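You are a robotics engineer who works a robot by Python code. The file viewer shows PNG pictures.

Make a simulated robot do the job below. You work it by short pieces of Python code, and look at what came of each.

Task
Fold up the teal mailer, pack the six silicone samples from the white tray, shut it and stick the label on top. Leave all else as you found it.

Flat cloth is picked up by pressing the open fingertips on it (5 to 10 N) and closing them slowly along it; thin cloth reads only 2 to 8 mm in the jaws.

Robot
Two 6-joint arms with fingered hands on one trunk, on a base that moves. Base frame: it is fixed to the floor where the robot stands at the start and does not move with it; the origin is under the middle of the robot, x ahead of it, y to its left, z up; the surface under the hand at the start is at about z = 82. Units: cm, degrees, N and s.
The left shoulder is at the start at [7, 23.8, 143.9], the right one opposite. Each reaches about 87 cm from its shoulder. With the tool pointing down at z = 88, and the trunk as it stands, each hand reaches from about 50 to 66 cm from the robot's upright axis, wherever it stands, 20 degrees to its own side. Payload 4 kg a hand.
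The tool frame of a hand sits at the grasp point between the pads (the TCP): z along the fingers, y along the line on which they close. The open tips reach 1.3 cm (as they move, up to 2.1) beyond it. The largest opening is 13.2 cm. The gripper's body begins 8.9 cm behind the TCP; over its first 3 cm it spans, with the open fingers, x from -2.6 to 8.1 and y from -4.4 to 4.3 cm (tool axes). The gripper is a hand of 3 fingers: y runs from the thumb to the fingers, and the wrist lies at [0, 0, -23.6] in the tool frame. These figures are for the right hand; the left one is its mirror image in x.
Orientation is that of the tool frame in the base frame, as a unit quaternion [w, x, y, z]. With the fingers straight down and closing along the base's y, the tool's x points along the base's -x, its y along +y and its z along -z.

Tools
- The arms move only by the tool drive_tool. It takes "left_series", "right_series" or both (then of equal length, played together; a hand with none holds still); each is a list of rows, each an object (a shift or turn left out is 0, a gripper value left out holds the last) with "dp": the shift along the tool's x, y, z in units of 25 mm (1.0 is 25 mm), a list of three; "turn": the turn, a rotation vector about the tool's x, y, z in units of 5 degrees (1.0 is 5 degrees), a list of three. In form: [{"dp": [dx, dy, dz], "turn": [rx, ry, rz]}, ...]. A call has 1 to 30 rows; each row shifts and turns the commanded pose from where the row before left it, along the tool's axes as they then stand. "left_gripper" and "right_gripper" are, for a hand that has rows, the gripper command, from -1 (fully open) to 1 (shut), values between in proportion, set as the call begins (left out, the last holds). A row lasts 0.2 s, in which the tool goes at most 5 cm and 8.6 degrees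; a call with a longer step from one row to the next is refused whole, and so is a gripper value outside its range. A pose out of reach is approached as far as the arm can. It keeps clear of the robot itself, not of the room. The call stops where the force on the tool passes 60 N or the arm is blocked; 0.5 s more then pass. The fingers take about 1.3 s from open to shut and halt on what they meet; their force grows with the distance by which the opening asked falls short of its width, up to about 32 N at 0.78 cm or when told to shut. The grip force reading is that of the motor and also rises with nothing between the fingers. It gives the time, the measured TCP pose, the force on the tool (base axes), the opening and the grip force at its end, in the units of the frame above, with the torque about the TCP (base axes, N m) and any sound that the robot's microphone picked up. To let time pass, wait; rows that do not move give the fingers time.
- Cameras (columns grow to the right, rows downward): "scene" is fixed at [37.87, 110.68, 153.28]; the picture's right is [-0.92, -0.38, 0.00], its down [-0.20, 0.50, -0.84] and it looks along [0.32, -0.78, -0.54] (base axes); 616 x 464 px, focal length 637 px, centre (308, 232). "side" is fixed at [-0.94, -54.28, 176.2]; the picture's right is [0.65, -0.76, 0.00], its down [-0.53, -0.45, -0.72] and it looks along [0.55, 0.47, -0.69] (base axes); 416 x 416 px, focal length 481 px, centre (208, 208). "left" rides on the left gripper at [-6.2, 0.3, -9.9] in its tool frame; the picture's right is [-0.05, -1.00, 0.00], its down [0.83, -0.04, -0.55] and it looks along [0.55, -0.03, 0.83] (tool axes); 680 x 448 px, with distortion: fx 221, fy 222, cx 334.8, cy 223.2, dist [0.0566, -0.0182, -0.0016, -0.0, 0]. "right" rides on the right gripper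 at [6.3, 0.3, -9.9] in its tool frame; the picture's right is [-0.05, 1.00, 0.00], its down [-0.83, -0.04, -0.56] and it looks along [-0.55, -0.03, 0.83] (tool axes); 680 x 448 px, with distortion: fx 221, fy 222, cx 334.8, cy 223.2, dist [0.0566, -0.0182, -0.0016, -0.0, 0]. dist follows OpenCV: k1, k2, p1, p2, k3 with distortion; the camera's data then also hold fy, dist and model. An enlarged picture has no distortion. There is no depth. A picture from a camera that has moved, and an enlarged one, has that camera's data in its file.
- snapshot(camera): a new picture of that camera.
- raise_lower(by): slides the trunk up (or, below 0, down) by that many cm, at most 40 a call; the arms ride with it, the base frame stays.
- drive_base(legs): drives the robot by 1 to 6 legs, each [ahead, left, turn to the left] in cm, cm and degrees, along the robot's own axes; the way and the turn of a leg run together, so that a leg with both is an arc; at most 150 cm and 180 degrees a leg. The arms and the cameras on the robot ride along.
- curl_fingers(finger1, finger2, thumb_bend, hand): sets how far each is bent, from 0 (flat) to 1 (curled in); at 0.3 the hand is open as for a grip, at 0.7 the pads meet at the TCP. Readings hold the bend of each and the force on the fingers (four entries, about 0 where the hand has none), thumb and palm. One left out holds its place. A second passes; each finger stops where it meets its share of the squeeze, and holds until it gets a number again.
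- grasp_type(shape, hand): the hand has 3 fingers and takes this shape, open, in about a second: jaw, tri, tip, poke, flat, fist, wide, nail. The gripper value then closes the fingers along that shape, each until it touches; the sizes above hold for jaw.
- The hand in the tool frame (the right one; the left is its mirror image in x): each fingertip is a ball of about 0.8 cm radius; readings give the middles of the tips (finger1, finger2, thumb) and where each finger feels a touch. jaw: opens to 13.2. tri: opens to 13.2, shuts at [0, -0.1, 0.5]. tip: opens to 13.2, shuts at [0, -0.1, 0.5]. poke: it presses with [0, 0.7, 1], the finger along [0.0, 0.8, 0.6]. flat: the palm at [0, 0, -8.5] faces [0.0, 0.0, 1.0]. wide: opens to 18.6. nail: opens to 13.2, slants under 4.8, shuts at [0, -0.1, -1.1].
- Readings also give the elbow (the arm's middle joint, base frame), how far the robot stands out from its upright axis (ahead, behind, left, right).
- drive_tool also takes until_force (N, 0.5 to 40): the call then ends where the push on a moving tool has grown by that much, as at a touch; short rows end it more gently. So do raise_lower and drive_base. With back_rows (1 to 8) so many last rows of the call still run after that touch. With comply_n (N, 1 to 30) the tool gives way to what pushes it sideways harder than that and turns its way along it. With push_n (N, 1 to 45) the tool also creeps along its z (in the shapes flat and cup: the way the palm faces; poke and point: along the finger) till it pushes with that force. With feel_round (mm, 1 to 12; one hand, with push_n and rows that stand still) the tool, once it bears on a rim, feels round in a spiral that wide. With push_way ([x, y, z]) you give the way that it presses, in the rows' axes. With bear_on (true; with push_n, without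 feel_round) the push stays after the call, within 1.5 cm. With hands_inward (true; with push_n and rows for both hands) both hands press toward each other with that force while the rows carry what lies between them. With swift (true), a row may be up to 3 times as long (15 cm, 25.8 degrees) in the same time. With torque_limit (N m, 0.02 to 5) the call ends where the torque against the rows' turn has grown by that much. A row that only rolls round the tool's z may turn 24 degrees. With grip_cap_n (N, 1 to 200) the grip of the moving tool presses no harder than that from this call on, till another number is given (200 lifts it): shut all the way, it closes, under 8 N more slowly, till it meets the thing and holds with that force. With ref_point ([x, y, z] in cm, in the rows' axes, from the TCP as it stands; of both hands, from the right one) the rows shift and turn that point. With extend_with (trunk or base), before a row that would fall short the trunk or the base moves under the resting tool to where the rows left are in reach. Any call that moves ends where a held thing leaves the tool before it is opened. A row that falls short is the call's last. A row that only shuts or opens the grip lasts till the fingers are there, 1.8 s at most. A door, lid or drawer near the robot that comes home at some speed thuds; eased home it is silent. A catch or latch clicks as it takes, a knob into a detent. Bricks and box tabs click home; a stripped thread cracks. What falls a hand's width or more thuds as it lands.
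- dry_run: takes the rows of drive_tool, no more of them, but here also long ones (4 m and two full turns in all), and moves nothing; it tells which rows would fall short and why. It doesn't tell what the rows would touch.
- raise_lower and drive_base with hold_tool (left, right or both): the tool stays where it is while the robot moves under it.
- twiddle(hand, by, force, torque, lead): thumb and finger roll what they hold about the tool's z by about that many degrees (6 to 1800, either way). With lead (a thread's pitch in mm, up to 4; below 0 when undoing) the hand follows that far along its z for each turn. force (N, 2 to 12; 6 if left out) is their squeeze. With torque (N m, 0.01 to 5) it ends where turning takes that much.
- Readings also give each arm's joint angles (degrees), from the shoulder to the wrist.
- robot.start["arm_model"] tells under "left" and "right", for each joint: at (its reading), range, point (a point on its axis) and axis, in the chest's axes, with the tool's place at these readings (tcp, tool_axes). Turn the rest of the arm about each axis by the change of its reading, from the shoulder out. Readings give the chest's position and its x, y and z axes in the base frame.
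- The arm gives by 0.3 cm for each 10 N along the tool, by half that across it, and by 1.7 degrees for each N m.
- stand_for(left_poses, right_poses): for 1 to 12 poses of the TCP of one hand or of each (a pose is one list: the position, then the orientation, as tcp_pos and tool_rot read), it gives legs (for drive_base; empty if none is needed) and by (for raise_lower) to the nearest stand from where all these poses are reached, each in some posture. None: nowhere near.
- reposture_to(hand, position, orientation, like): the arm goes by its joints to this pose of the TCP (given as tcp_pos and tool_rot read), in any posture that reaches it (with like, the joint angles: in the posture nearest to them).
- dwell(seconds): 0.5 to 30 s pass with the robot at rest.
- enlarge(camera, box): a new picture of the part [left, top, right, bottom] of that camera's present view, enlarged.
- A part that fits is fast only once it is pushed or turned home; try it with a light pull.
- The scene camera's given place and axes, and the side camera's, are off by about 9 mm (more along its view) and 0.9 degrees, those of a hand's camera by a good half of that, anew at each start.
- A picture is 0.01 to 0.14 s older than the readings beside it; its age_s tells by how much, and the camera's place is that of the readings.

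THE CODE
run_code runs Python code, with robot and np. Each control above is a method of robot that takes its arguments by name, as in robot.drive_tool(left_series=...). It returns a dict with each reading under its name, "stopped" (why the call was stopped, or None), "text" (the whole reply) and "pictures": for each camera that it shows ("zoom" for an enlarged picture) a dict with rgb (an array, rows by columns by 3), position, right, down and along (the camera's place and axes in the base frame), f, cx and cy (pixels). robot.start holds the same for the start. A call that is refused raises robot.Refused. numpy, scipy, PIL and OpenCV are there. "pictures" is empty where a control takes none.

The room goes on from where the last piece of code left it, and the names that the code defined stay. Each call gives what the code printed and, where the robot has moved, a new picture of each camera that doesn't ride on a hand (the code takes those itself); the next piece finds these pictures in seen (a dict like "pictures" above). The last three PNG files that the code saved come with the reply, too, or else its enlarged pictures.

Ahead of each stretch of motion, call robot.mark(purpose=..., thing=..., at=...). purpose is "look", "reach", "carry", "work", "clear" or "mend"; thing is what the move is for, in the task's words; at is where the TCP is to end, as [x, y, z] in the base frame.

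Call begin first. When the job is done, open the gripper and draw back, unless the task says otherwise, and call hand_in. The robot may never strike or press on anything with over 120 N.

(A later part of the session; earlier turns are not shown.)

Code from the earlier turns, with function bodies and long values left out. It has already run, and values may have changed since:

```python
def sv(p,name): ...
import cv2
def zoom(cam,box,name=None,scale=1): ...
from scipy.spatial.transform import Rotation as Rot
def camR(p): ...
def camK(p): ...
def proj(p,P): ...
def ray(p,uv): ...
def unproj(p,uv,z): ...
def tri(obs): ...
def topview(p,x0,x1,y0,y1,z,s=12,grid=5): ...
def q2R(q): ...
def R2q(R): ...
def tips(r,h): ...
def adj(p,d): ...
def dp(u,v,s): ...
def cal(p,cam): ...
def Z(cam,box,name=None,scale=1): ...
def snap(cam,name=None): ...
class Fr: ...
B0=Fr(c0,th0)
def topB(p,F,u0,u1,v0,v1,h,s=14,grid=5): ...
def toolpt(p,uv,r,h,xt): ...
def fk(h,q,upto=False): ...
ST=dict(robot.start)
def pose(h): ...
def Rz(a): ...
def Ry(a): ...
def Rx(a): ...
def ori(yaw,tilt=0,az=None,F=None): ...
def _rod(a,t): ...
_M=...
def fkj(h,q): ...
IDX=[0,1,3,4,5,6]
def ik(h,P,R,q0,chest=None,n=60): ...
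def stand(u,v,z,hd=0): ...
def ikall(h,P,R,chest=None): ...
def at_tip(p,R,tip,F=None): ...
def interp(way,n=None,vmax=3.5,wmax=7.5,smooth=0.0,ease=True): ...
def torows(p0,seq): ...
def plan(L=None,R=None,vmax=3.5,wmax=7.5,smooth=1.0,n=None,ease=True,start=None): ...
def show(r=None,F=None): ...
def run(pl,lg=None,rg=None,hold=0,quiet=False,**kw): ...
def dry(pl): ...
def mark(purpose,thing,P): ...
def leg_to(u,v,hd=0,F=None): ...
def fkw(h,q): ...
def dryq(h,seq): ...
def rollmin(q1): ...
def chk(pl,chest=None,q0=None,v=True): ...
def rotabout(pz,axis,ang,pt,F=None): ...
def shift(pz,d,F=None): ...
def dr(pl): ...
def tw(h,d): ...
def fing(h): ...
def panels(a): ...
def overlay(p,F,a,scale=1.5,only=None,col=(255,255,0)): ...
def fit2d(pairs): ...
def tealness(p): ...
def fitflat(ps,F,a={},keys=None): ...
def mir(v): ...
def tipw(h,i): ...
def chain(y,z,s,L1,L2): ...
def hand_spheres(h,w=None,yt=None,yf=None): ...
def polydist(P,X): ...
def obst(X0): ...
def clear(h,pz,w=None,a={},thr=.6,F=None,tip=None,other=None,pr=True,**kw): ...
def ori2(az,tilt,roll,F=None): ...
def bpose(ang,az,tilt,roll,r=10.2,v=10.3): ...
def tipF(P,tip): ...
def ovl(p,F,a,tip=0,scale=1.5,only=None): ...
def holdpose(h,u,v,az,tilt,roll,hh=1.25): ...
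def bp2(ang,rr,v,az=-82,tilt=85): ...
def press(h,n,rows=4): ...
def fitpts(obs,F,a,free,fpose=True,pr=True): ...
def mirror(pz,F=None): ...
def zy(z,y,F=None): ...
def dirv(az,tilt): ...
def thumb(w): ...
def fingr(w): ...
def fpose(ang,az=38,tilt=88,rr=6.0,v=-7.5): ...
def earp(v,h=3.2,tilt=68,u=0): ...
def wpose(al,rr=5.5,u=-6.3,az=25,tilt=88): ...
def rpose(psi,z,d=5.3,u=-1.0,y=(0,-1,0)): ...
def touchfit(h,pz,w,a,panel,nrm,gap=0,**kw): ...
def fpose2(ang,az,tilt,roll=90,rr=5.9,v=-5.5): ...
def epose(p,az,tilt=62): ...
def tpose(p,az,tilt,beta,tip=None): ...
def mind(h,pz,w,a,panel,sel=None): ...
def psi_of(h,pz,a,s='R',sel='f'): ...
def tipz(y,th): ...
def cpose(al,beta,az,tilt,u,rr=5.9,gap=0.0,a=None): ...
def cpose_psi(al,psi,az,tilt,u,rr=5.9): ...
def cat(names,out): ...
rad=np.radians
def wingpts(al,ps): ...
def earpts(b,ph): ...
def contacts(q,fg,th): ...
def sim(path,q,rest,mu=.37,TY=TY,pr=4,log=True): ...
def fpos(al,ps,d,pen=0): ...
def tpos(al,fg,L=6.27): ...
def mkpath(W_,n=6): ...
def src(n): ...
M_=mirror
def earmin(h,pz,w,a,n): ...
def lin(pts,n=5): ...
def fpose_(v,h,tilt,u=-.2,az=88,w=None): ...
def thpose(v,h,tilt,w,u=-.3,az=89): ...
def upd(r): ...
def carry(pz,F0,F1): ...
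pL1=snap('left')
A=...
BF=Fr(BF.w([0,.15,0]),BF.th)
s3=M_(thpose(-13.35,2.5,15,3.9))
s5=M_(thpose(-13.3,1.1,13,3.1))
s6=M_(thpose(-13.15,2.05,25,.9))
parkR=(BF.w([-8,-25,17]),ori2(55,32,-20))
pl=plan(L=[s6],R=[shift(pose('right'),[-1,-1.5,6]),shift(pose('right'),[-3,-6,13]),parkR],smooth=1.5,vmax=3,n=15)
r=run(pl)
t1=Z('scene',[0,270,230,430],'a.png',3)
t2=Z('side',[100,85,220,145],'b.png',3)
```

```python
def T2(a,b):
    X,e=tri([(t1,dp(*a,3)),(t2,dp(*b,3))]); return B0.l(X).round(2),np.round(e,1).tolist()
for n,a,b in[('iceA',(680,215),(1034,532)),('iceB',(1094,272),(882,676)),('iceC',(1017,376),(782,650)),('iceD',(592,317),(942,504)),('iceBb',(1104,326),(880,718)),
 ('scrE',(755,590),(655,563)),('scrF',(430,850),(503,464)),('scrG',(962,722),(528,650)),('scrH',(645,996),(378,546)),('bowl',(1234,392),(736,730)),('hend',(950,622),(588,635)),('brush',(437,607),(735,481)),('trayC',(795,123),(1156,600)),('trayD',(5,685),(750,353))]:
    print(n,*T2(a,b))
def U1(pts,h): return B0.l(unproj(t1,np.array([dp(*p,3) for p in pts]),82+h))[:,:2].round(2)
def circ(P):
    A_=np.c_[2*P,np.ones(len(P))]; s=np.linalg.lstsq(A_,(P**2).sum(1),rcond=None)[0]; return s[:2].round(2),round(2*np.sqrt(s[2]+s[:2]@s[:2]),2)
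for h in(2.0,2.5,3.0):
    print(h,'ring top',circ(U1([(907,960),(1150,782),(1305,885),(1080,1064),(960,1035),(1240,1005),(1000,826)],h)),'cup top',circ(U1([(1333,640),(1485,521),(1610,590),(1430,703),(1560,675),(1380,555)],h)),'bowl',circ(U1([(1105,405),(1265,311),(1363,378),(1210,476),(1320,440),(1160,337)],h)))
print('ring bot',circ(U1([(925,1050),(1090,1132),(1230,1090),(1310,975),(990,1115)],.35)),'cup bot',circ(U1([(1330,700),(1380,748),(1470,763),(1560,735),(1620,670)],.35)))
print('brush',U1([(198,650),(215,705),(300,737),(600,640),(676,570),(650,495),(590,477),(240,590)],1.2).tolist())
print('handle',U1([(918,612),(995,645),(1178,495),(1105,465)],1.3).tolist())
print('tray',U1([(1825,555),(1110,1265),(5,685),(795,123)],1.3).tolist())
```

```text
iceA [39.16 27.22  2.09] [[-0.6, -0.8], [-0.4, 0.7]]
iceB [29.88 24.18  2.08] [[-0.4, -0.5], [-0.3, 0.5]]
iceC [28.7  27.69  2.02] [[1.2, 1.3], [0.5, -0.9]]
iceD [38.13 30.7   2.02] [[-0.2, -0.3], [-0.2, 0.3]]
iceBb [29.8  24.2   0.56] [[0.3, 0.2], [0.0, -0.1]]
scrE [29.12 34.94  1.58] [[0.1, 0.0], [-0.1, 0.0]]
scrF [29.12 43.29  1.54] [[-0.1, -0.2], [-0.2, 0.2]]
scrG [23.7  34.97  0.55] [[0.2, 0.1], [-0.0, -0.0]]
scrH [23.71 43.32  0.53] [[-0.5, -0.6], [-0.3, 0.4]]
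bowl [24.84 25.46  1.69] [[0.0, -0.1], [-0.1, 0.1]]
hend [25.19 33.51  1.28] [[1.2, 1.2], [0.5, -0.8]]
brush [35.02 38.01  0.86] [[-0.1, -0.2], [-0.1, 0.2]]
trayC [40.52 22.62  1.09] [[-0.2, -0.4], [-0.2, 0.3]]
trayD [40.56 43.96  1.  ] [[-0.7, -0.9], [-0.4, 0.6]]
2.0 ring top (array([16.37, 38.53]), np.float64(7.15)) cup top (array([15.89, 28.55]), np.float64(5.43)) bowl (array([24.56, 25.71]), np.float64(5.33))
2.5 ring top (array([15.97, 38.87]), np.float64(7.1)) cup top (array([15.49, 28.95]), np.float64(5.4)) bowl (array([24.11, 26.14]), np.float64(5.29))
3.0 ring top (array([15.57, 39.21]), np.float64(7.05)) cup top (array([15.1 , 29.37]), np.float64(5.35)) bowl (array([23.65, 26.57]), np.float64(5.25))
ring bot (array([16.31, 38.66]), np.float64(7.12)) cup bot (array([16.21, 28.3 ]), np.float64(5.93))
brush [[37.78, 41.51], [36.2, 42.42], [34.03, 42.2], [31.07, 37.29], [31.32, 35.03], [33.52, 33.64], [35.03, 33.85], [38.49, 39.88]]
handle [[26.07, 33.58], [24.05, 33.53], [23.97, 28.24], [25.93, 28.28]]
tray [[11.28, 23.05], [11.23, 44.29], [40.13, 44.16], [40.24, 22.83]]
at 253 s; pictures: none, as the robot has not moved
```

```python
sd=snap('side'); sv(cv2.resize(sd['rgb'],None,fx=2.5,fy=2.5,interpolation=cv2.INTER_CUBIC),'a.png')
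pR=snap('right','r.png'); pL=snap('left','l.png')
def lp(pz): return [*map(float,pz[0]),*map(float,Rot.from_matrix(pz[1]).as_quat()[[3,0,1,2]])]
Rb=zy([0,0,-1],[.85,-.53,0],B0); Rv=zy([0,0,-1],[0,-1,0],B0)
print(robot.stand_for(left_poses=[lp((B0.w([35,38,1.6]),Rb)),lp((B0.w([-6,2,3]),Rv))]))
print(B0.l([*ST['robot x, y, heading'][:2],82]))
for h in('left',): print(_M[h][0].round(1).tolist(),_M[h][5].tolist())
```

```text
{'stopped': None, 'text': 'legs: [[30.0, 37.5, 0.0], [0.0, 0.0, -90.0]]\nby: 0.0', 'legs': [[30.0, 37.5, 0.0], [0.0, 0.0, -90.0]], 'by': 0.0, 'pictures': {}}
[-70.33  -0.78   0.  ]
[[6.6, 16.7, 0.1], [6.6, 23.6, 0.1], [7.3, 28.4, -8.3], [11.8, 39.4, -27.5], [22.1, 38.8, -25.5], [41.1, 34.5, -16.5], [41.1, 34.5, -22.0]] [[-66.0, 170.0], [-23.0, 147.0], [0.0, 0.0], [2.0, 144.0], [-164.0, 164.0], [-115.0, 115.0], [-172.0, 172.0]]
at 253 s; pictures: scene, side, a.png, r.png, l.png
```

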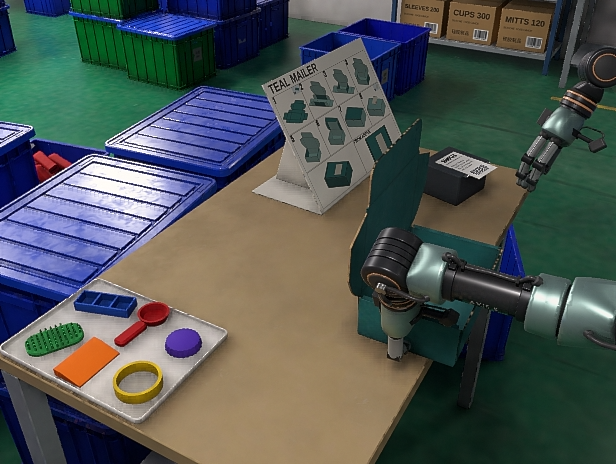

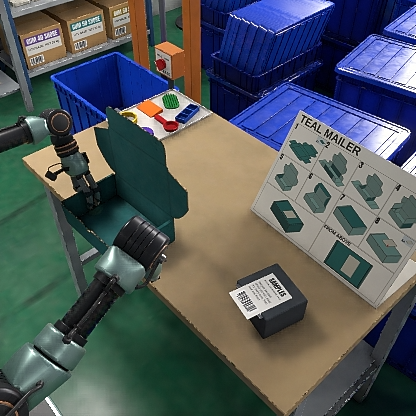

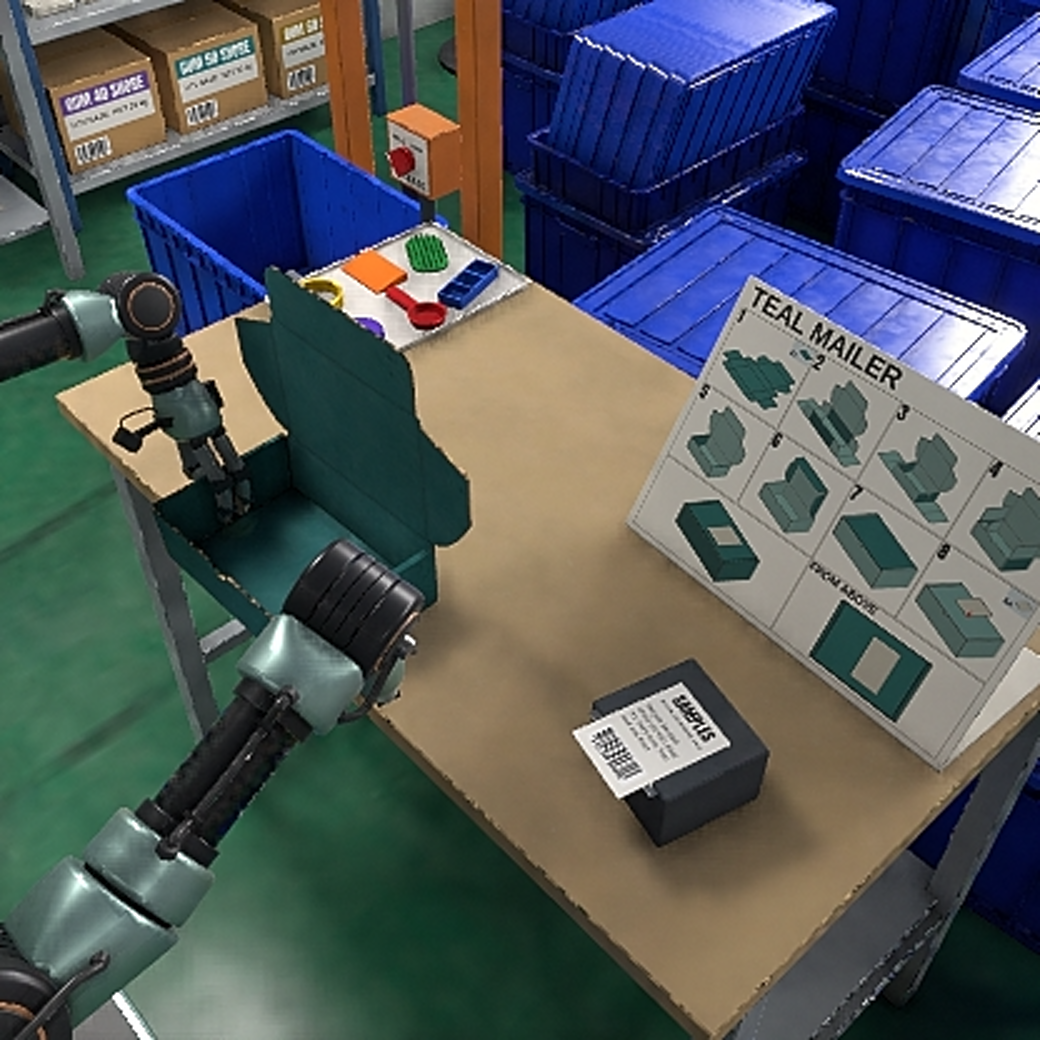

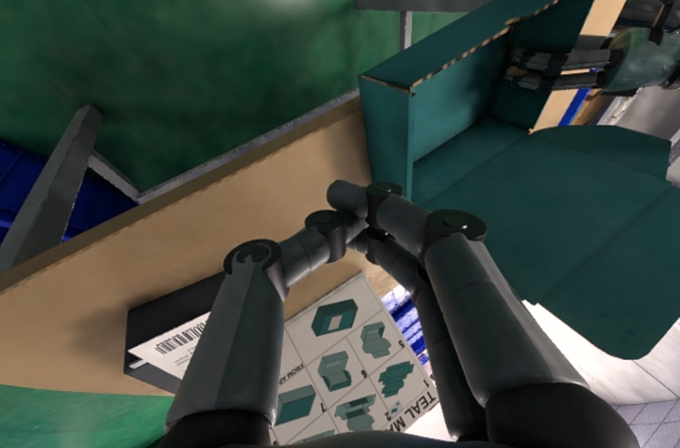

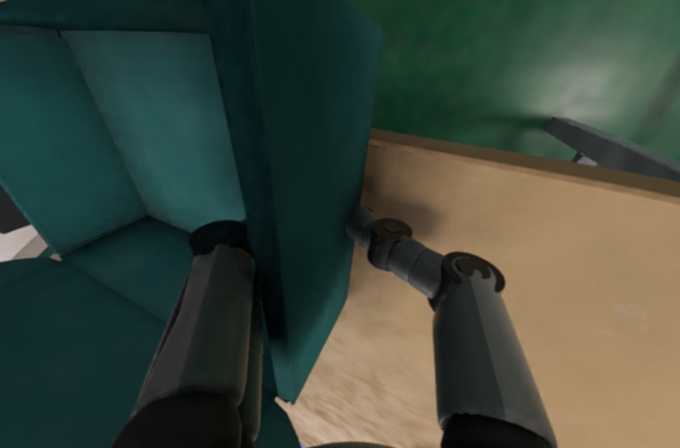

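```python
print('shelf',B0.l(unproj(pR,np.array([[140,196],[350,93]]),20)).round(0).tolist(),'leg',B0.l(unproj(pR,np.array([[90,105]]),0)).round(0),B0.l(unproj(pL,np.array([[548,126]]),0)).round(0))
print('base',B0.l(unproj(sd,np.array([[45,396],[63,415]]),25)).round(0).tolist())
def gpose(c,ang,lean=0,F=None):
    """left hand; closing axis y at angle ang (deg from +u), leaning forward by lean about y"""
    F=F or B0; y=np.array([np.cos(rad(ang)),np.sin(rad(ang)),0]); fw=np.array([-y[1],y[0],0]); z=fw*np.sin(rad(lean))+np.array([0,0,-np.cos(rad(lean))])
    R=zy(z,y,F); return F.w(c)-R[:,2]*.5,R
def picks(): return {'cup':gpose([16.15,28.35,1.3],-90,10),'ring':gpose([16.35,38.6,1.5],-90,10),'spoon':gpose([25.1,29.3,1.2],-180+0,0),'scr':gpose([27.5,38.5,1.2],-90,0),'ice':gpose([34,27.45,1.4],-72,8),'brush':gpose([35,38,1.15],-32,0)}
def places(F): return {'cup':gpose([3.6,3.7,1.2],-90,10,F),'spoon':gpose([.5,-4.8,1.2],-90,0,F),'scr':gpose([-3,3.2,1.2],-90,0,F),'ice':gpose([2.5,-4.7,2.8],-90,8,F),'brush':gpose([0,3.7,3],-90,0,F)}
qs=np.array([40,10,0,50,10,-90,-80.])
def feas(ch,P,up=(0,11)):
    w=[]
    for n,pz in P.items():
        for dz in up:
            q,e=ik('left',pz[0]+[0,0,dz],pz[1],qs,ch,n=40); w.append((min(q[1]-rollmin(q[0]),(q[3]-12)/3,(113-abs(q[5]))/1.,(170-abs(q[6]))/2)-30*e,n,dz,q[IDX].round().tolist()))
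    return min(w)
res=[]
for hd_ in(-10,-20,-30,-40):
  for v in(5,12,19,26):
    for z in(122,129,136):
        ch=stand(-43,v,z,hd_); a=feas(ch,{k:x for k,x in picks().items() if k!='spoon'},(0,5))
        if a[0]<-3: continue
        for bu,bv in((-7,2),(-7,8),(-3,2)):
            b=feas(ch,places(Fr(B0.w([bu,bv,0]),B0.th))); res.append((round(min(a[0],b[0]),1),hd_,v,z,bu,bv,a[1:3],round(a[0],1),b[1:3],round(b[0],1)))
for x in sorted(res,reverse=True)[:12]: print(x)
```

```text
shelf [[7.0, -64.0, -62.0], [7.0, 20.0, -62.0]] leg [[-15. -60. -82.]] [[-13.  42. -82.]]
base [[-49.0, 4.0, -57.0], [-47.0, -6.0, -57.0]]
(np.float64(-664.6), -40, 26, 129, -3, 2, ('cup', 5), np.float64(9.0), ('scr', 11), np.float64(-664.6))
(np.float64(-1691.5), -40, 26, 129, -7, 2, ('cup', 5), np.float64(9.0), ('scr', 11), np.float64(-1691.5))
(np.float64(-1716.0), -40, 26, 129, -7, 8, ('cup', 5), np.float64(9.0), ('cup', 11), np.float64(-1716.0))
at 253 s; pictures: none, as the robot has not moved
```

```python
def wristp(h,q): p,r,pts,ax=fkj(h,q); return p-23.6*r[:,2],pts,ax
def ik2(h,P,R,ch=None,sg=-1):
    c,hd=ch if ch is not None else (np.array(ST['chest position']),ST['robot x, y, heading'][2])
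    Pl=Rz(hd).T@(P-c); Rl=Rz(hd).T@R; Wt=Pl-23.6*Rl[:,2]; q=np.array([20,15,0,70,0,0,0.]); I=[0,1,3]
    for it in range(30):
        w,pts,ax=wristp(h,q); e=Wt-w
        if np.linalg.norm(e)<.02: break
        J=np.array([np.cross(ax[i],w-pts[i]) for i in I]).T; d=np.linalg.solve(J.T@J+1.*np.eye(3),J.T@e); d*=min(1,.4/np.abs(d).max()); q[I]+=np.degrees(d); q[3]=max(q[3],2)
    err=np.linalg.norm(e); p,r,pts,ax=fkj(h,q); a5,a6,a7=ax[4],ax[5],ax[6]; z=Rl[:,2]; s7=np.sign(a7@r[:,2]); f=r[:,2]
    t=np.degrees(np.arccos(np.clip(f@z,-1,1)))*sg; z1=_rod(a6,rad(t))@f; pr=lambda x,a:x-a*(x@a); ang=lambda x,y,a:np.degrees(np.arctan2(a@np.cross(pr(x,a),pr(y,a)),pr(x,a)@pr(y,a)))
    q[5]=t; q[4]=ang(z1,z,a5); p,r,pts,ax=fkj(h,q); q[6]=ang(r[:,0],Rl[:,0],ax[6])
    return q,err
print(ik2('left',*pose('left')),ST['left_joint angles'])
def marg(q,e): return min(q[1]-rollmin(q[0]),(q[3]-12)/3,(113-abs(q[5])),(170-abs(q[6]))/2,(160-abs(q[4]))/2,(142-q[3])/2)-10*(e>.1)-e
def feas(ch,P,up=(0,11),h='left'):
    w=[]
    for n,pz in P.items():
        for dz in up:
            q,e=ik2(h,pz[0]+[0,0,dz],pz[1],ch); w.append((round(float(marg(q,e)),1),n,dz,q[IDX].round().tolist()))
    return min(w)
res=[]
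for hd_ in(-10,-20,-30,-40):
  for v in(5,12,19,26):
    for z in(122,129,136):
        ch=stand(-43,v,z,hd_); a=feas(ch,{k:x for k,x in picks().items() if k!='spoon'},(0,5))
        if a[0]<-3: continue
        for bu,bv in((-7,2),(-7,8),(-3,2)):
            b=feas(ch,places(Fr(B0.w([bu,bv,0]),B0.th))); res.append((min(a[0],b[0]),hd_,v,z,bu,bv,a,b))
for x in sorted(res,reverse=True)[:12]: print(x)
```

```text
(array([ 26.02,  -2.33,   0.  ,  60.34,  22.89, -85.97, -88.35]), np.float64(0.0016585650322588708)) [25.0, -2.2, 0.0, 62.3, 23.0, -86.6, -88.0]
(-35.7, -40, 26, 129, -3, 2, (2.2, 'ring', 5, [-29.0, 87.0, 116.0, 63.0, -62.0, -17.0]), (-35.7, 'scr', 11, [8.0, -45.0, 113.0, -50.0, -114.0, -68.0]))
(-54.1, -40, 26, 129, -7, 2, (2.2, 'ring', 5, [-29.0, 87.0, 116.0, 63.0, -62.0, -17.0]), (-54.1, 'scr', 11, [-3.0, -64.0, 117.0, -65.0, -99.0, -74.0]))
(-57.4, -30, 19, 122, -3, 2, (-2.9, 'cup', 5, [13.0, 33.0, 114.0, 32.0, -116.0, -48.0]), (-57.4, 'scr', 11, [6.0, -67.0, 121.0, -73.0, -107.0, -89.0]))
(-58.5, -40, 26, 129, -7, 8, (2.2, 'ring', 5, [-29.0, 87.0, 116.0, 63.0, -62.0, -17.0]), (-58.5, 'scr', 11, [-10.0, -68.0, 128.0, -66.0, -95.0, -85.0]))
(-89.3, -30, 19, 122, -7, 8, (-2.9, 'cup', 5, [13.0, 33.0, 114.0, 32.0, -116.0, -48.0]), (-89.3, 'scr', 11, [-7.0, -86.0, 135.0, -82.0, -88.0, -105.0]))
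(-95.8, -30, 19, 122, -7, 2, (-2.9, 'cup', 5, [13.0, 33.0, 114.0, 32.0, -116.0, -48.0]), (-95.8, 'scr', 11, [-7.0, -91.0, 124.0, -87.0, -83.0, -95.0]))
at 253 s; pictures: none, as the robot has not moved
```

```python
res=[]
for hd_ in(-45,-55,-65,-75):
  for v in(18,26,34,42):
    for z in(128,133,138):
      for u in(-45,):
        ch=stand(u,v,z,hd_); a=feas(ch,{k:x for k,x in picks().items() if k!='spoon'},(0,6))
        if a[0]<-3: continue
        for bu,bv in((-6,2),(-1,2),(4,1)):
            b=feas(ch,places(Fr(B0.w([bu,bv,0]),B0.th))); res.append((min(a[0],b[0]),hd_,u,v,z,bu,bv,a,b))
for x in sorted(res,reverse=True)[:14]: print(x)
```

```text
(-5.4, -55, -45, 42, 133, -1, 2, (3.4, 'brush', 0, [44.0, 39.0, 22.0, 28.0, -76.0, -14.0]), (-5.4, 'scr', 11, [28.0, -18.0, 86.0, -17.0, -115.0, -34.0]))
(-8.0, -55, -45, 42, 128, 4, 1, (2.9, 'ring', 6, [-29.0, 93.0, 116.0, 68.0, -62.0, -1.0]), (-8.0, 'brush', 11, [42.0, -7.0, 79.0, -6.0, -121.0, -33.0]))
(-9.1, -55, -45, 34, 133, 4, 1, (-3.0, 'ring', 6, [-42.0, 93.0, 115.0, 59.0, -52.0, 5.0]), (-9.1, 'brush', 11, [27.0, -1.0, 95.0, -1.0, -122.0, -35.0]))
(-10.6, -45, -45, 34, 128, 4, 1, (2.9, 'cup', 6, [11.0, 30.0, 107.0, 24.0, -110.0, -39.0]), (-10.6, 'brush', 11, [36.0, -15.0, 87.0, -15.0, -124.0, -44.0]))
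(-11.5, -55, -45, 42, 128, -1, 2, (2.9, 'ring', 6, [-29.0, 93.0, 116.0, 68.0, -62.0, -1.0]), (-11.5, 'brush', 11, [36.0, -14.0, 89.0, -13.0, -125.0, -35.0]))
(-11.7, -55, -45, 34, 133, -1, 2, (-3.0, 'ring', 6, [-42.0, 93.0, 115.0, 59.0, -52.0, 5.0]), (-11.7, 'brush', 11, [21.0, -8.0, 104.0, -9.0, -125.0, -37.0]))
(-15.0, -55, -45, 42, 133, -6, 2, (3.4, 'brush', 0, [44.0, 39.0, 22.0, 28.0, -76.0, -14.0]), (-15.0, 'scr', 11, [23.0, -26.0, 91.0, -26.0, -114.0, -35.0]))
(-15.3, -55, -45, 42, 133, 4, 1, (3.4, 'brush', 0, [44.0, 39.0, 22.0, 28.0, -76.0, -14.0]), (-15.3, 'spoon', 0, [65.0, -8.0, 2.0, -4.0, -68.0, -26.0]))
(-15.9, -55, -45, 42, 128, -6, 2, (2.9, 'ring', 6, [-29.0, 93.0, 116.0, 68.0, -62.0, -1.0]), (-15.9, 'scr', 11, [27.0, -28.0, 94.0, -29.0, -121.0, -37.0]))
(-16.3, -55, -45, 34, 133, -6, 2, (-3.0, 'ring', 6, [-42.0, 93.0, 115.0, 59.0, -52.0, 5.0]), (-16.3, 'scr', 11, [12.0, -26.0, 109.0, -29.0, -119.0, -44.0]))
(-17.9, -45, -45, 34, 128, -1, 2, (2.9, 'cup', 6, [11.0, 30.0, 107.0, 24.0, -110.0, -39.0]), (-17.9, 'scr', 11, [25.0, -29.0, 98.0, -31.0, -122.0, -49.0]))
(-31.4, -45, -45, 34, 128, -6, 2, (2.9, 'cup', 6, [11.0, 30.0, 107.0, 24.0, -110.0, -39.0]), (-31.4, 'scr', 11, [17.0, -41.0, 103.0, -45.0, -117.0, -54.0]))
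at 253 s; pictures: none, as the robot has not moved
```

```python
res=[]; PK={k:x for k,x in picks().items() if k!='spoon'}
for hd_ in(-50,-57,-64,-72):
  for v in(36,42,48):
    for z in(131,135,139):
      for u in(-45,-42):
        ch=stand(u,v,z,hd_); a=feas(ch,PK,(0,4))
        if a[0]<-1: continue
        for bu,bv in((-5,3),(-1,3),(3,2)):
            b=feas(ch,places(Fr(B0.w([bu,bv,0]),B0.th)),(0,6)); res.append((min(a[0],b[0]),hd_,u,v,z,bu,bv,a,b))
for x in sorted(res,reverse=True)[:14]: print(x)
```

```text
(7.3, -64, -42, 42, 139, 3, 2, (8.3, 'brush', 0, [18.0, 48.0, 37.0, 48.0, -71.0, -7.0]), (7.3, 'scr', 6, [19.0, -3.0, 82.0, -3.0, -102.0, -26.0]))
(6.7, -72, -42, 48, 139, -1, 3, (6.7, 'ring', 4, [-56.0, 90.0, 108.0, 50.0, -41.0, 24.0]), (8.2, 'spoon', 0, [41.0, 0.0, 37.0, 0.0, -78.0, -18.0]))
(3.4, -72, -42, 48, 139, -5, 3, (6.7, 'ring', 4, [-56.0, 90.0, 108.0, 50.0, -41.0, 24.0]), (3.4, 'scr', 6, [17.0, -6.0, 85.0, -6.0, -102.0, -17.0]))
(1.8, -64, -45, 42, 135, 3, 2, (1.8, 'ring', 4, [-50.0, 94.0, 110.0, 57.0, -45.0, 14.0]), (3.7, 'brush', 6, [25.0, 5.0, 84.0, 5.0, -109.0, -27.0]))
(1.7, -64, -42, 48, 131, 3, 2, (2.5, 'ring', 4, [-40.0, 94.0, 116.0, 60.0, -55.0, 15.0]), (1.7, 'brush', 6, [34.0, -2.0, 77.0, -2.0, -111.0, -25.0]))
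(1.5, -57, -45, 36, 135, 3, 2, (2.7, 'ring', 4, [-45.0, 89.0, 110.0, 57.0, -48.0, 3.0]), (1.5, 'brush', 6, [21.0, 0.0, 90.0, 0.0, -111.0, -33.0]))
(1.1, -57, -42, 36, 139, 3, 2, (7.5, 'brush', 0, [23.0, 45.0, 35.0, 43.0, -72.0, -13.0]), (1.1, 'scr', 6, [14.0, -8.0, 89.0, -8.0, -103.0, -33.0]))
(1.1, -64, -42, 42, 139, -1, 3, (8.3, 'brush', 0, [18.0, 48.0, 37.0, 48.0, -71.0, -7.0]), (1.1, 'scr', 6, [14.0, -8.0, 89.0, -8.0, -103.0, -26.0]))
(1.1, -64, -45, 42, 135, -1, 3, (1.8, 'ring', 4, [-50.0, 94.0, 110.0, 57.0, -45.0, 14.0]), (1.1, 'brush', 6, [20.0, 1.0, 91.0, 1.0, -112.0, -26.0]))
(0.7, -64, -42, 36, 139, 3, 2, (0.7, 'ring', 4, [-62.0, 91.0, 111.0, 41.0, -38.0, 26.0]), (5.6, 'brush', 6, [11.0, 6.0, 96.0, 7.0, -107.0, -25.0]))
(0.7, -64, -42, 36, 139, -1, 3, (0.7, 'ring', 4, [-62.0, 91.0, 111.0, 41.0, -38.0, 26.0]), (4.0, 'brush', 6, [7.0, 1.0, 102.0, 1.0, -109.0, -26.0]))
(0.6, -64, -42, 48, 135, -1, 3, (9.5, 'ice', 0, [34.0, 34.0, 40.0, 21.0, -77.0, -32.0]), (0.6, 'scr', 6, [26.0, -11.0, 79.0, -10.0, -105.0, -24.0]))
(0.4, -57, -45, 42, 131, 3, 2, (7.8, 'brush', 0, [35.0, 44.0, 36.0, 35.0, -82.0, -10.0]), (0.4, 'brush', 6, [32.0, -4.0, 80.0, -4.0, -113.0, -32.0]))
(0.3, -72, -45, 48, 135, 3, 2, (0.3, 'ring', 4, [-51.0, 94.0, 110.0, 57.0, -44.0, 23.0]), (4.0, 'spoon', 0, [52.0, 6.0, 24.0, 4.0, -76.0, -24.0]))
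at 253 s; pictures: none, as the robot has not moved
```

```python
rb=B0.l([*ST['robot x, y, heading'][:2],82])
for z in(20,28): print(z,(B0.l(unproj(sd,np.array([[0,377],[18,374],[29,380],[45,396],[63,415]]),z))-rb).round(0)[:,:2].tolist())
sv(cv2.resize(pL1['rgb'][150:400,400:680],None,fx=3,fy=3),'a.png')
res=[]
def legc(u,v,hd_,hw=24,hl=24,rc=7):
    best=99
    for p in((-17.5,39.5),(-17.5,44.5),(-12.5,39.5)):
        x=np.abs(Rz(hd_)[:2,:2].T@(np.array(p)-[u,v]))-[hl-rc,hw-rc]; best=min(best,np.linalg.norm(np.maximum(x,0))+min(x.max(),0)-rc)
    return best
for hd_ in(-46,-52,-58,-64,-70):
  for v in(32,36,40,44,48):
    for z in(131,134,137,140):
      for u in(-48,-46,-44):
        if legc(u,v,hd_)<2: continue
        ch=stand(u,v,z,hd_); a=feas(ch,PK,(0,4))
        if a[0]<0: continue
        for bu,bv in((2,3),(5,2),(8,2)):
            b=feas(ch,places(Fr(B0.w([bu,bv,0]),B0.th)),(0,6)); res.append((min(a[0],b[0]),hd_,u,v,z,bu,bv,round(legc(u,v,hd_),1),a,b))
for x in sorted(res,reverse=True)[:12]: print(x)
```

```text
20 [[14.0, 23.0], [19.0, 20.0], [21.0, 16.0], [22.0, 7.0], [23.0, -2.0]]
28 [[14.0, 18.0], [19.0, 15.0], [20.0, 11.0], [22.0, 3.0], [23.0, -6.0]]
(1.3, -58, -46, 36, 134, 8, 2, np.float64(2.0), (1.3, 'ring', 4, [-48.0, 94.0, 110.0, 59.0, -45.0, 7.0]), (3.2, 'brush', 6, [27.0, 9.0, 83.0, 9.0, -110.0, -33.0]))
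(1.2, -58, -46, 36, 134, 5, 2, np.float64(2.0), (1.3, 'ring', 4, [-48.0, 94.0, 110.0, 59.0, -45.0, 7.0]), (1.2, 'brush', 6, [24.0, 6.0, 88.0, 6.0, -112.0, -32.0]))
(0.4, -58, -44, 32, 137, 8, 2, np.float64(2.4), (0.4, 'ring', 4, [-57.0, 94.0, 110.0, 49.0, -38.0, 15.0]), (4.7, 'brush', 6, [17.0, 11.0, 91.0, 11.0, -108.0, -32.0]))
(0.4, -58, -44, 32, 137, 5, 2, np.float64(2.4), (0.4, 'ring', 4, [-57.0, 94.0, 110.0, 49.0, -38.0, 15.0]), (3.0, 'brush', 6, [15.0, 7.0, 95.0, 7.0, -110.0, -31.0]))
(0.4, -58, -44, 32, 137, 2, 3, np.float64(2.4), (0.4, 'ring', 4, [-57.0, 94.0, 110.0, 49.0, -38.0, 15.0]), (1.3, 'brush', 6, [10.0, 4.0, 101.0, 4.0, -112.0, -31.0]))
(-0.0, -70, -44, 36, 140, 8, 2, np.float64(2.1), (-0.0, 'ring', 4, [-70.0, 92.0, 107.0, 34.0, -31.0, 39.0]), (12.6, 'brush', 6, [10.0, 25.0, 90.0, 25.0, -100.0, -20.0]))
(-0.0, -70, -44, 36, 140, 5, 2, np.float64(2.1), (-0.0, 'ring', 4, [-70.0, 92.0, 107.0, 34.0, -31.0, 39.0]), (10.6, 'brush', 6, [8.0, 22.0, 95.0, 22.0, -102.0, -18.0]))
(-0.0, -70, -44, 36, 140, 2, 3, np.float64(2.1), (-0.0, 'ring', 4, [-70.0, 92.0, 107.0, 34.0, -31.0, 39.0]), (8.8, 'brush', 6, [4.0, 19.0, 100.0, 20.0, -104.0, -17.0]))
(-1.1, -58, -46, 36, 134, 2, 3, np.float64(2.0), (1.3, 'ring', 4, [-48.0, 94.0, 110.0, 59.0, -45.0, 7.0]), (-1.1, 'brush', 6, [20.0, 3.0, 94.0, 3.0, -114.0, -32.0]))
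at 253 s; pictures: a.png
```

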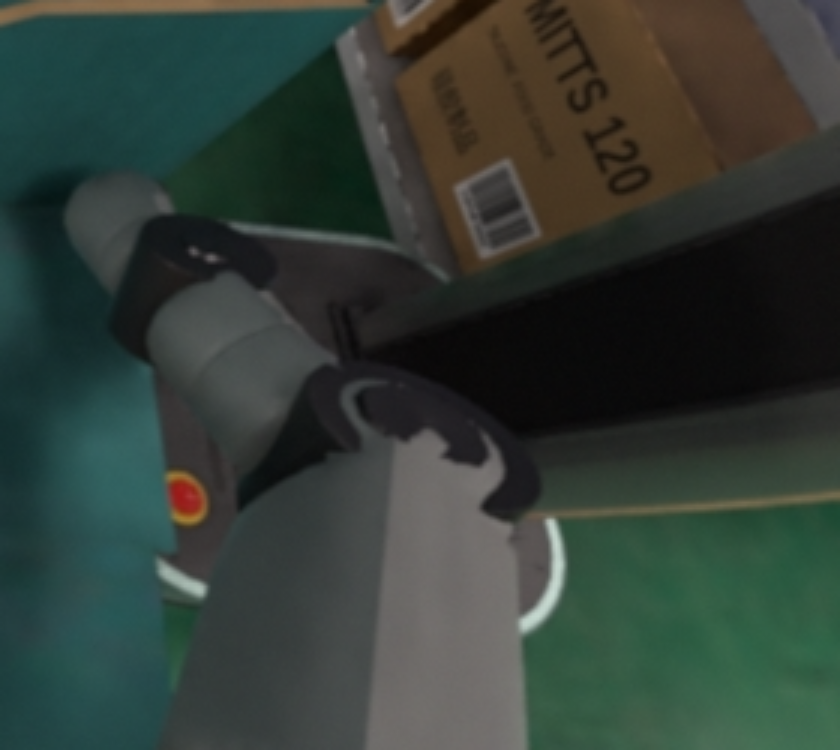

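```python
def marg(q,e): return min(q[1]-rollmin(q[0]),(q[3]-12)/3,(113-abs(q[5])),(170-abs(q[6]))/2,(160-abs(q[4]))/2,(142-q[3])/2,(80-q[1])/2,(q[0]+60)/2)-50*(e>.1)-e
def picks(): return {'cup':gpose([16.15,28.35,1.3],-90,0),'ring':gpose([16.35,38.6,1.5],-60,-10),'spoon':gpose([25.1,29.3,1.2],180,0),'scr':gpose([27.5,38.5,1.2],-90,0),'ice':gpose([34,27.45,1.4],-72,5),'brush':gpose([35,38,1.15],-32,0)}
res=[]; PK=picks()
for hd_ in(-40,-46,-52,-58,-64):
  for v in(28,32,36,40,44,48):
    for z in(129,133,137,141):
      for u in(-48,-45,-42,-39):
        if legc(u,v,hd_,23,23.5,8)<2: continue
        ch=stand(u,v,z,hd_); a=feas(ch,PK,(0,4))
        if a[0]<0: continue
        for bu,bv in((3,3),(7,2),(11,2)):
            b=feas(ch,places(Fr(B0.w([bu,bv,0]),B0.th)),(0,5)); res.append((min(a[0],b[0]),hd_,u,v,z,bu,bv,round(float(legc(u,v,hd_,23,23.5,8)),1),a,b))
for x in sorted(res,reverse=True)[:12]: print(x)
```

```text
(4.6, -46, -42, 28, 137, 11, 2, 2.6, (6.2, 'brush', 0, [33.0, 40.0, 31.0, 34.0, -74.0, -21.0]), (4.6, 'ice', 5, [34.0, -9.0, 64.0, -13.0, -92.0, -41.0]))
(1.0, -46, -45, 28, 133, 11, 2, 4.8, (1.0, 'brush', 0, [48.0, 40.0, 15.0, 27.0, -73.0, -27.0]), (3.1, 'brush', 5, [28.0, 2.0, 82.0, 2.0, -110.0, -44.0]))
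(0.5, -46, -45, 28, 133, 7, 2, 4.8, (1.0, 'brush', 0, [48.0, 40.0, 15.0, 27.0, -73.0, -27.0]), (0.5, 'brush', 5, [23.0, -3.0, 90.0, -3.0, -113.0, -44.0]))
(-0.1, -40, -45, 28, 129, 11, 2, 3.5, (2.7, 'brush', 0, [53.0, 34.0, 20.0, 20.0, -79.0, -25.0]), (-0.1, 'brush', 5, [34.0, -7.0, 79.0, -6.0, -113.0, -49.0]))
(-1.3, -46, -42, 28, 137, 7, 2, 2.6, (6.2, 'brush', 0, [33.0, 40.0, 31.0, 34.0, -74.0, -21.0]), (-1.3, 'ice', 5, [28.0, -13.0, 71.0, -18.0, -95.0, -40.0]))
(-3.3, -46, -45, 28, 133, 3, 3, 4.8, (1.0, 'brush', 0, [48.0, 40.0, 15.0, 27.0, -73.0, -27.0]), (-3.3, 'ice', 5, [27.0, -15.0, 81.0, -20.0, -102.0, -43.0]))
(-4.4, -40, -45, 28, 129, 7, 2, 3.5, (2.7, 'brush', 0, [53.0, 34.0, 20.0, 20.0, -79.0, -25.0]), (-4.4, 'scr', 5, [24.0, -16.0, 89.0, -16.0, -114.0, -50.0]))
(-7.3, -46, -42, 28, 137, 3, 3, 2.6, (6.2, 'brush', 0, [33.0, 40.0, 31.0, 34.0, -74.0, -21.0]), (-7.3, 'ice', 5, [22.0, -18.0, 80.0, -23.0, -97.0, -42.0]))
(-11.6, -40, -45, 28, 129, 3, 3, 3.5, (2.7, 'brush', 0, [53.0, 34.0, 20.0, 20.0, -79.0, -25.0]), (-11.6, 'scr', 5, [18.0, -22.0, 97.0, -23.0, -115.0, -53.0]))
at 253 s; pictures: none, as the robot has not moved
```

```python
p2=Z('scene',[300,200,540,400]); p1=Z('side',[40,120,200,280])
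A.update({'wL':90,'rL':85,'iL':95,'feL':90,'beL':90,'b':87,'f':87})
BF=Fr(BF.w([0,-.65,0]),BF.th)
sv(ovl(p2,BF,A,scale=2),'a.png'); sv(ovl(p1,BF,A,scale=2.5),'b.png')
BT=Fr(B0.w([10,4,0]),B0.th-15)
for u,v,hd_,z in((-43,28,-46,136),(-44,27,-46,135),(-43,27,-44,135),(-44,29,-48,136)):
    ch=stand(u,v,z,hd_); print(u,v,hd_,z,round(legc(u,v,hd_,23,23.5,8),1),feas(ch,PK,(0,4)),feas(ch,places(BT),(0,5)))
```

```text
-43 28 -46 136 3.3 (4.6, 'brush', 0, [38.0, 40.0, 26.0, 32.0, -74.0, -23.0]) (3.3, 'ice', 5, [28.0, -9.0, 74.0, -12.0, -96.0, -57.0])
-44 27 -46 135 4.7 (2.0, 'brush', 0, [44.0, 40.0, 18.0, 30.0, -72.0, -26.0]) (3.8, 'brush', 5, [22.0, 4.0, 87.0, 4.0, -109.0, -59.0])
-43 27 -44 135 3.7 (4.9, 'brush', 0, [39.0, 39.0, 27.0, 30.0, -75.0, -23.0]) (1.5, 'ice', 5, [28.0, -11.0, 75.0, -14.0, -97.0, -59.0])
-44 29 -48 136 3.7 (0.6, 'brush', 0, [45.0, 40.0, 14.0, 29.0, -69.0, -26.0]) (6.0, 'brush', 5, [22.0, 4.0, 84.0, 4.0, -107.0, -57.0])
at 253 s; pictures: a.png, b.png
```

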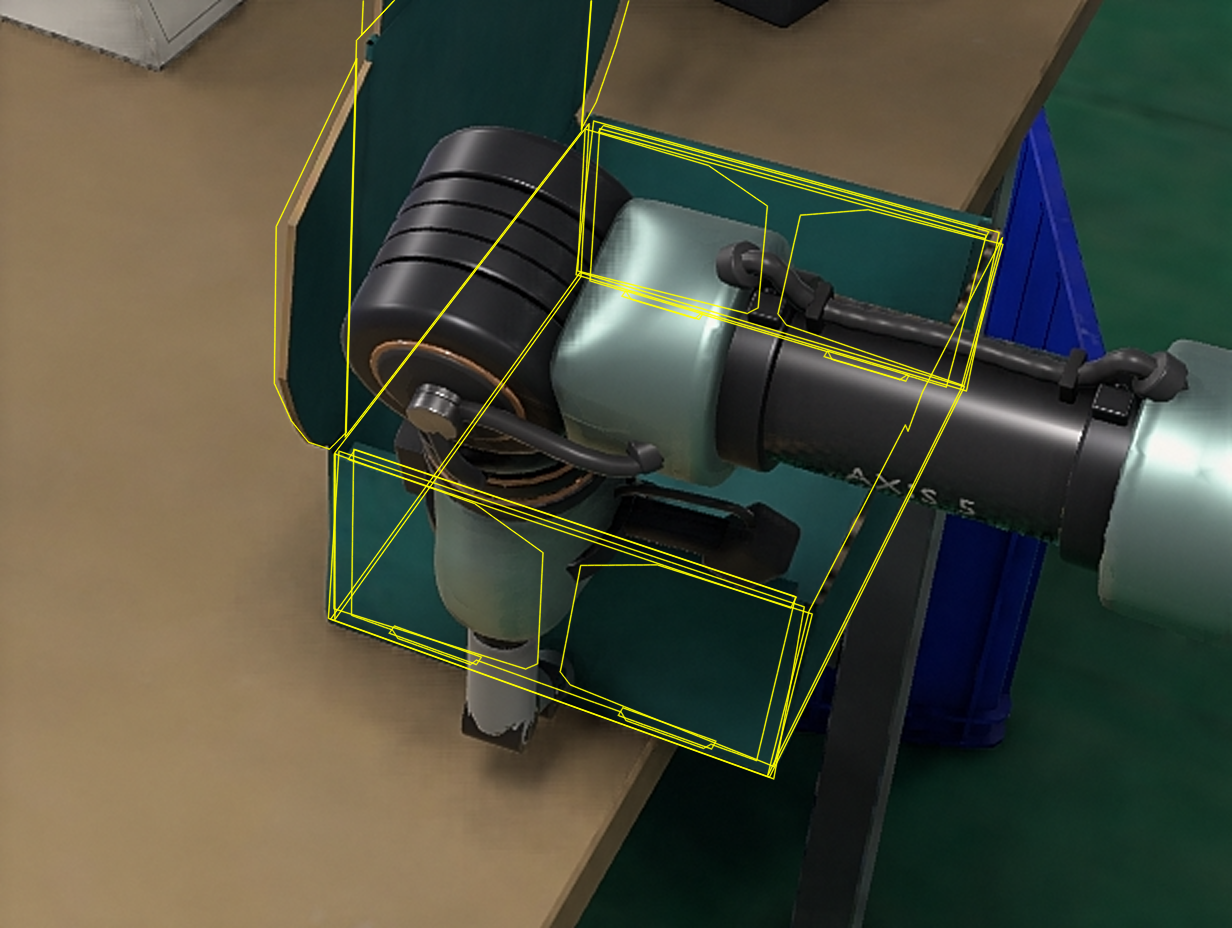

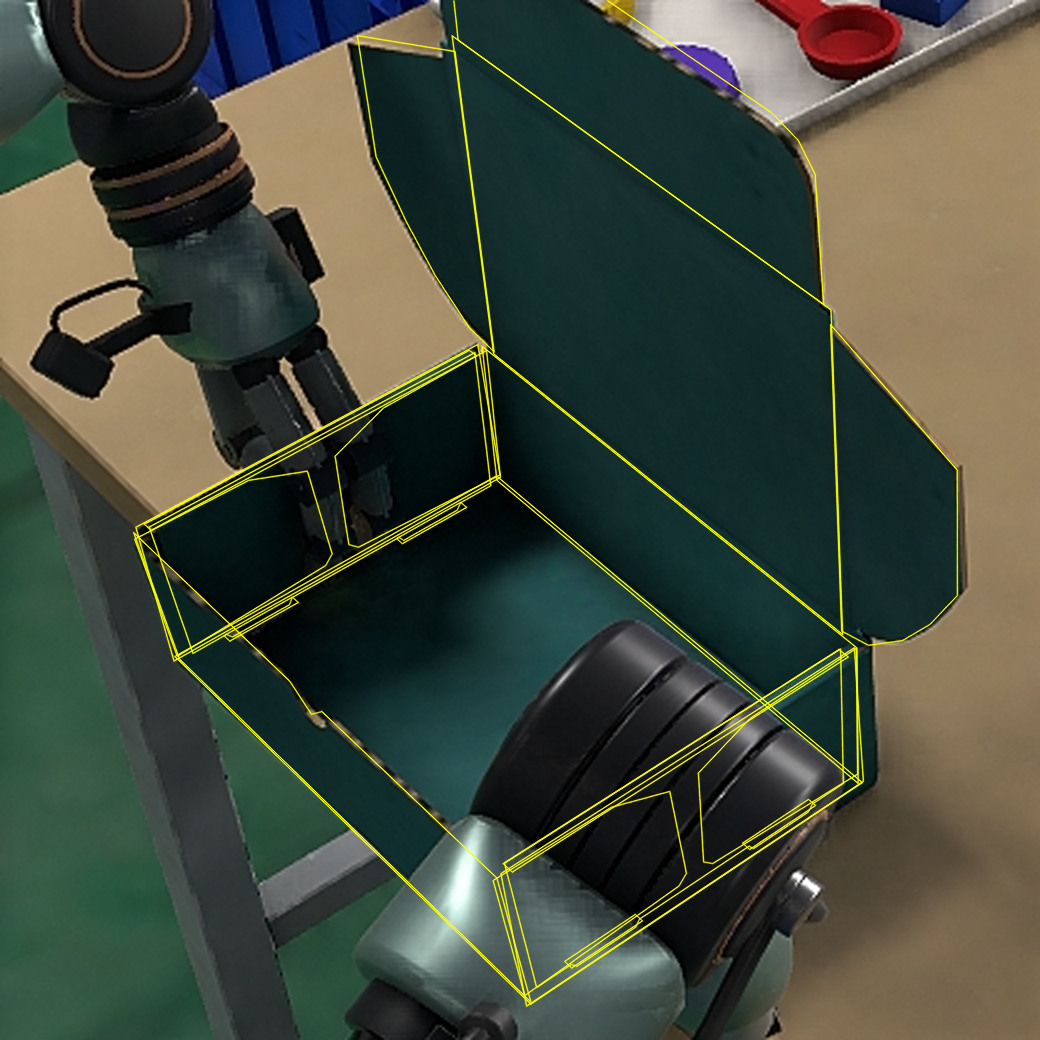

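```python
def arc_to(u,v,hd,F=None):
    a,b,t=leg_to(u,v,hd,F); s=np.sinc(rad(t)/2/np.pi); d=Rz(-t/2)[:2,:2]@np.array([a,b])/s; return [float(d[0]),float(d[1]),t]
BF=Fr(BF.w([.2,-.15,0]),BF.th+1.2)
rb=BF.l([*ST['robot x, y, heading'][:2],82]); rh=ST['robot x, y, heading'][2]-BF.th
BT=Fr(B0.w([9.5,3.5,0]),B0.th-15); T=B0.l(BT.w(rb)); print(rb,rh,T,legc(T[0],T[1],rh-15,23,23.5,8))
leg=arc_to(rb[0],rb[1],rh,BT); print(leg)
p0=pose('left'); mark('carry','teal mailer',carry(p0,BF,BT)[0])
r=upd(robot.drive_base(legs=[leg])); 
Q=pose('left')[1]@p0[1].T; dth=np.degrees(np.arctan2(Q[1,0],Q[0,0])); c=pose('left')[0]+Rz(dth)@(BF.c-p0[0]); c[2]=82; BF=Fr(c,BF.th+dth)
print(B0.l(BF.c),BF.th-B0.th,B0.l([*ST['robot x, y, heading'][:2],82]),ST['robot x, y, heading'][2]-B0.th); show(r)
p2=Z('scene',[200,130,460,360]); p1=Z('side',[100,90,260,250])
sv(ovl(p2,BF,A,scale=2),'a.png'); sv(ovl(p1,BF,A,scale=2.5),'b.png')
```

```text
[-55.5    2.66   0.  ] -2.15612114106605 [-43.42  20.43   0.  ] 3.459304226553222
[23.51780384683219, 25.097115279849778, -17.111737530665]
[8.46 4.14 0.  ] -14.702033646471431 [-44.33  20.74   0.  ] -17.044383610401052
stopped: None | ['time: 255.5']
left tcp [-0.22 12.3   2.1 ] z [-0.01 -0.42 -0.91] y [ 0.   -0.91  0.42] F [-2.41 -0.43  2.6 ] w 1.54 gf 32.3 ff [12.6, 13.5, 0.1, 0.1, 25.1, 0.0]
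    tips [[-1.45, 11.21, 2.36], [0.97, 11.23, 2.33], [-0.19, 13.21, 1.69]] q [25.0, -2.0, 62.0, 23.0, -87.0, -88.0]
right tcp [ -9.04 -24.27  15.48] z [ 0.31  0.43 -0.85] y [0.19 0.85 0.5 ] F [-0.11 -0.8   0.5 ] w 0.0 gf 32.2 ff [0.0, 0.0, 0.2, 0.0, 0.0, 0.0]
    tips [[-10.11, -23.99, 15.05], [-7.85, -24.65, 15.48], [-8.98, -23.99, 15.82]] q [0.0, 30.0, 111.0, 54.0, -85.0, -63.0]
at 255 s; pictures: scene, side, a.png, b.png
```

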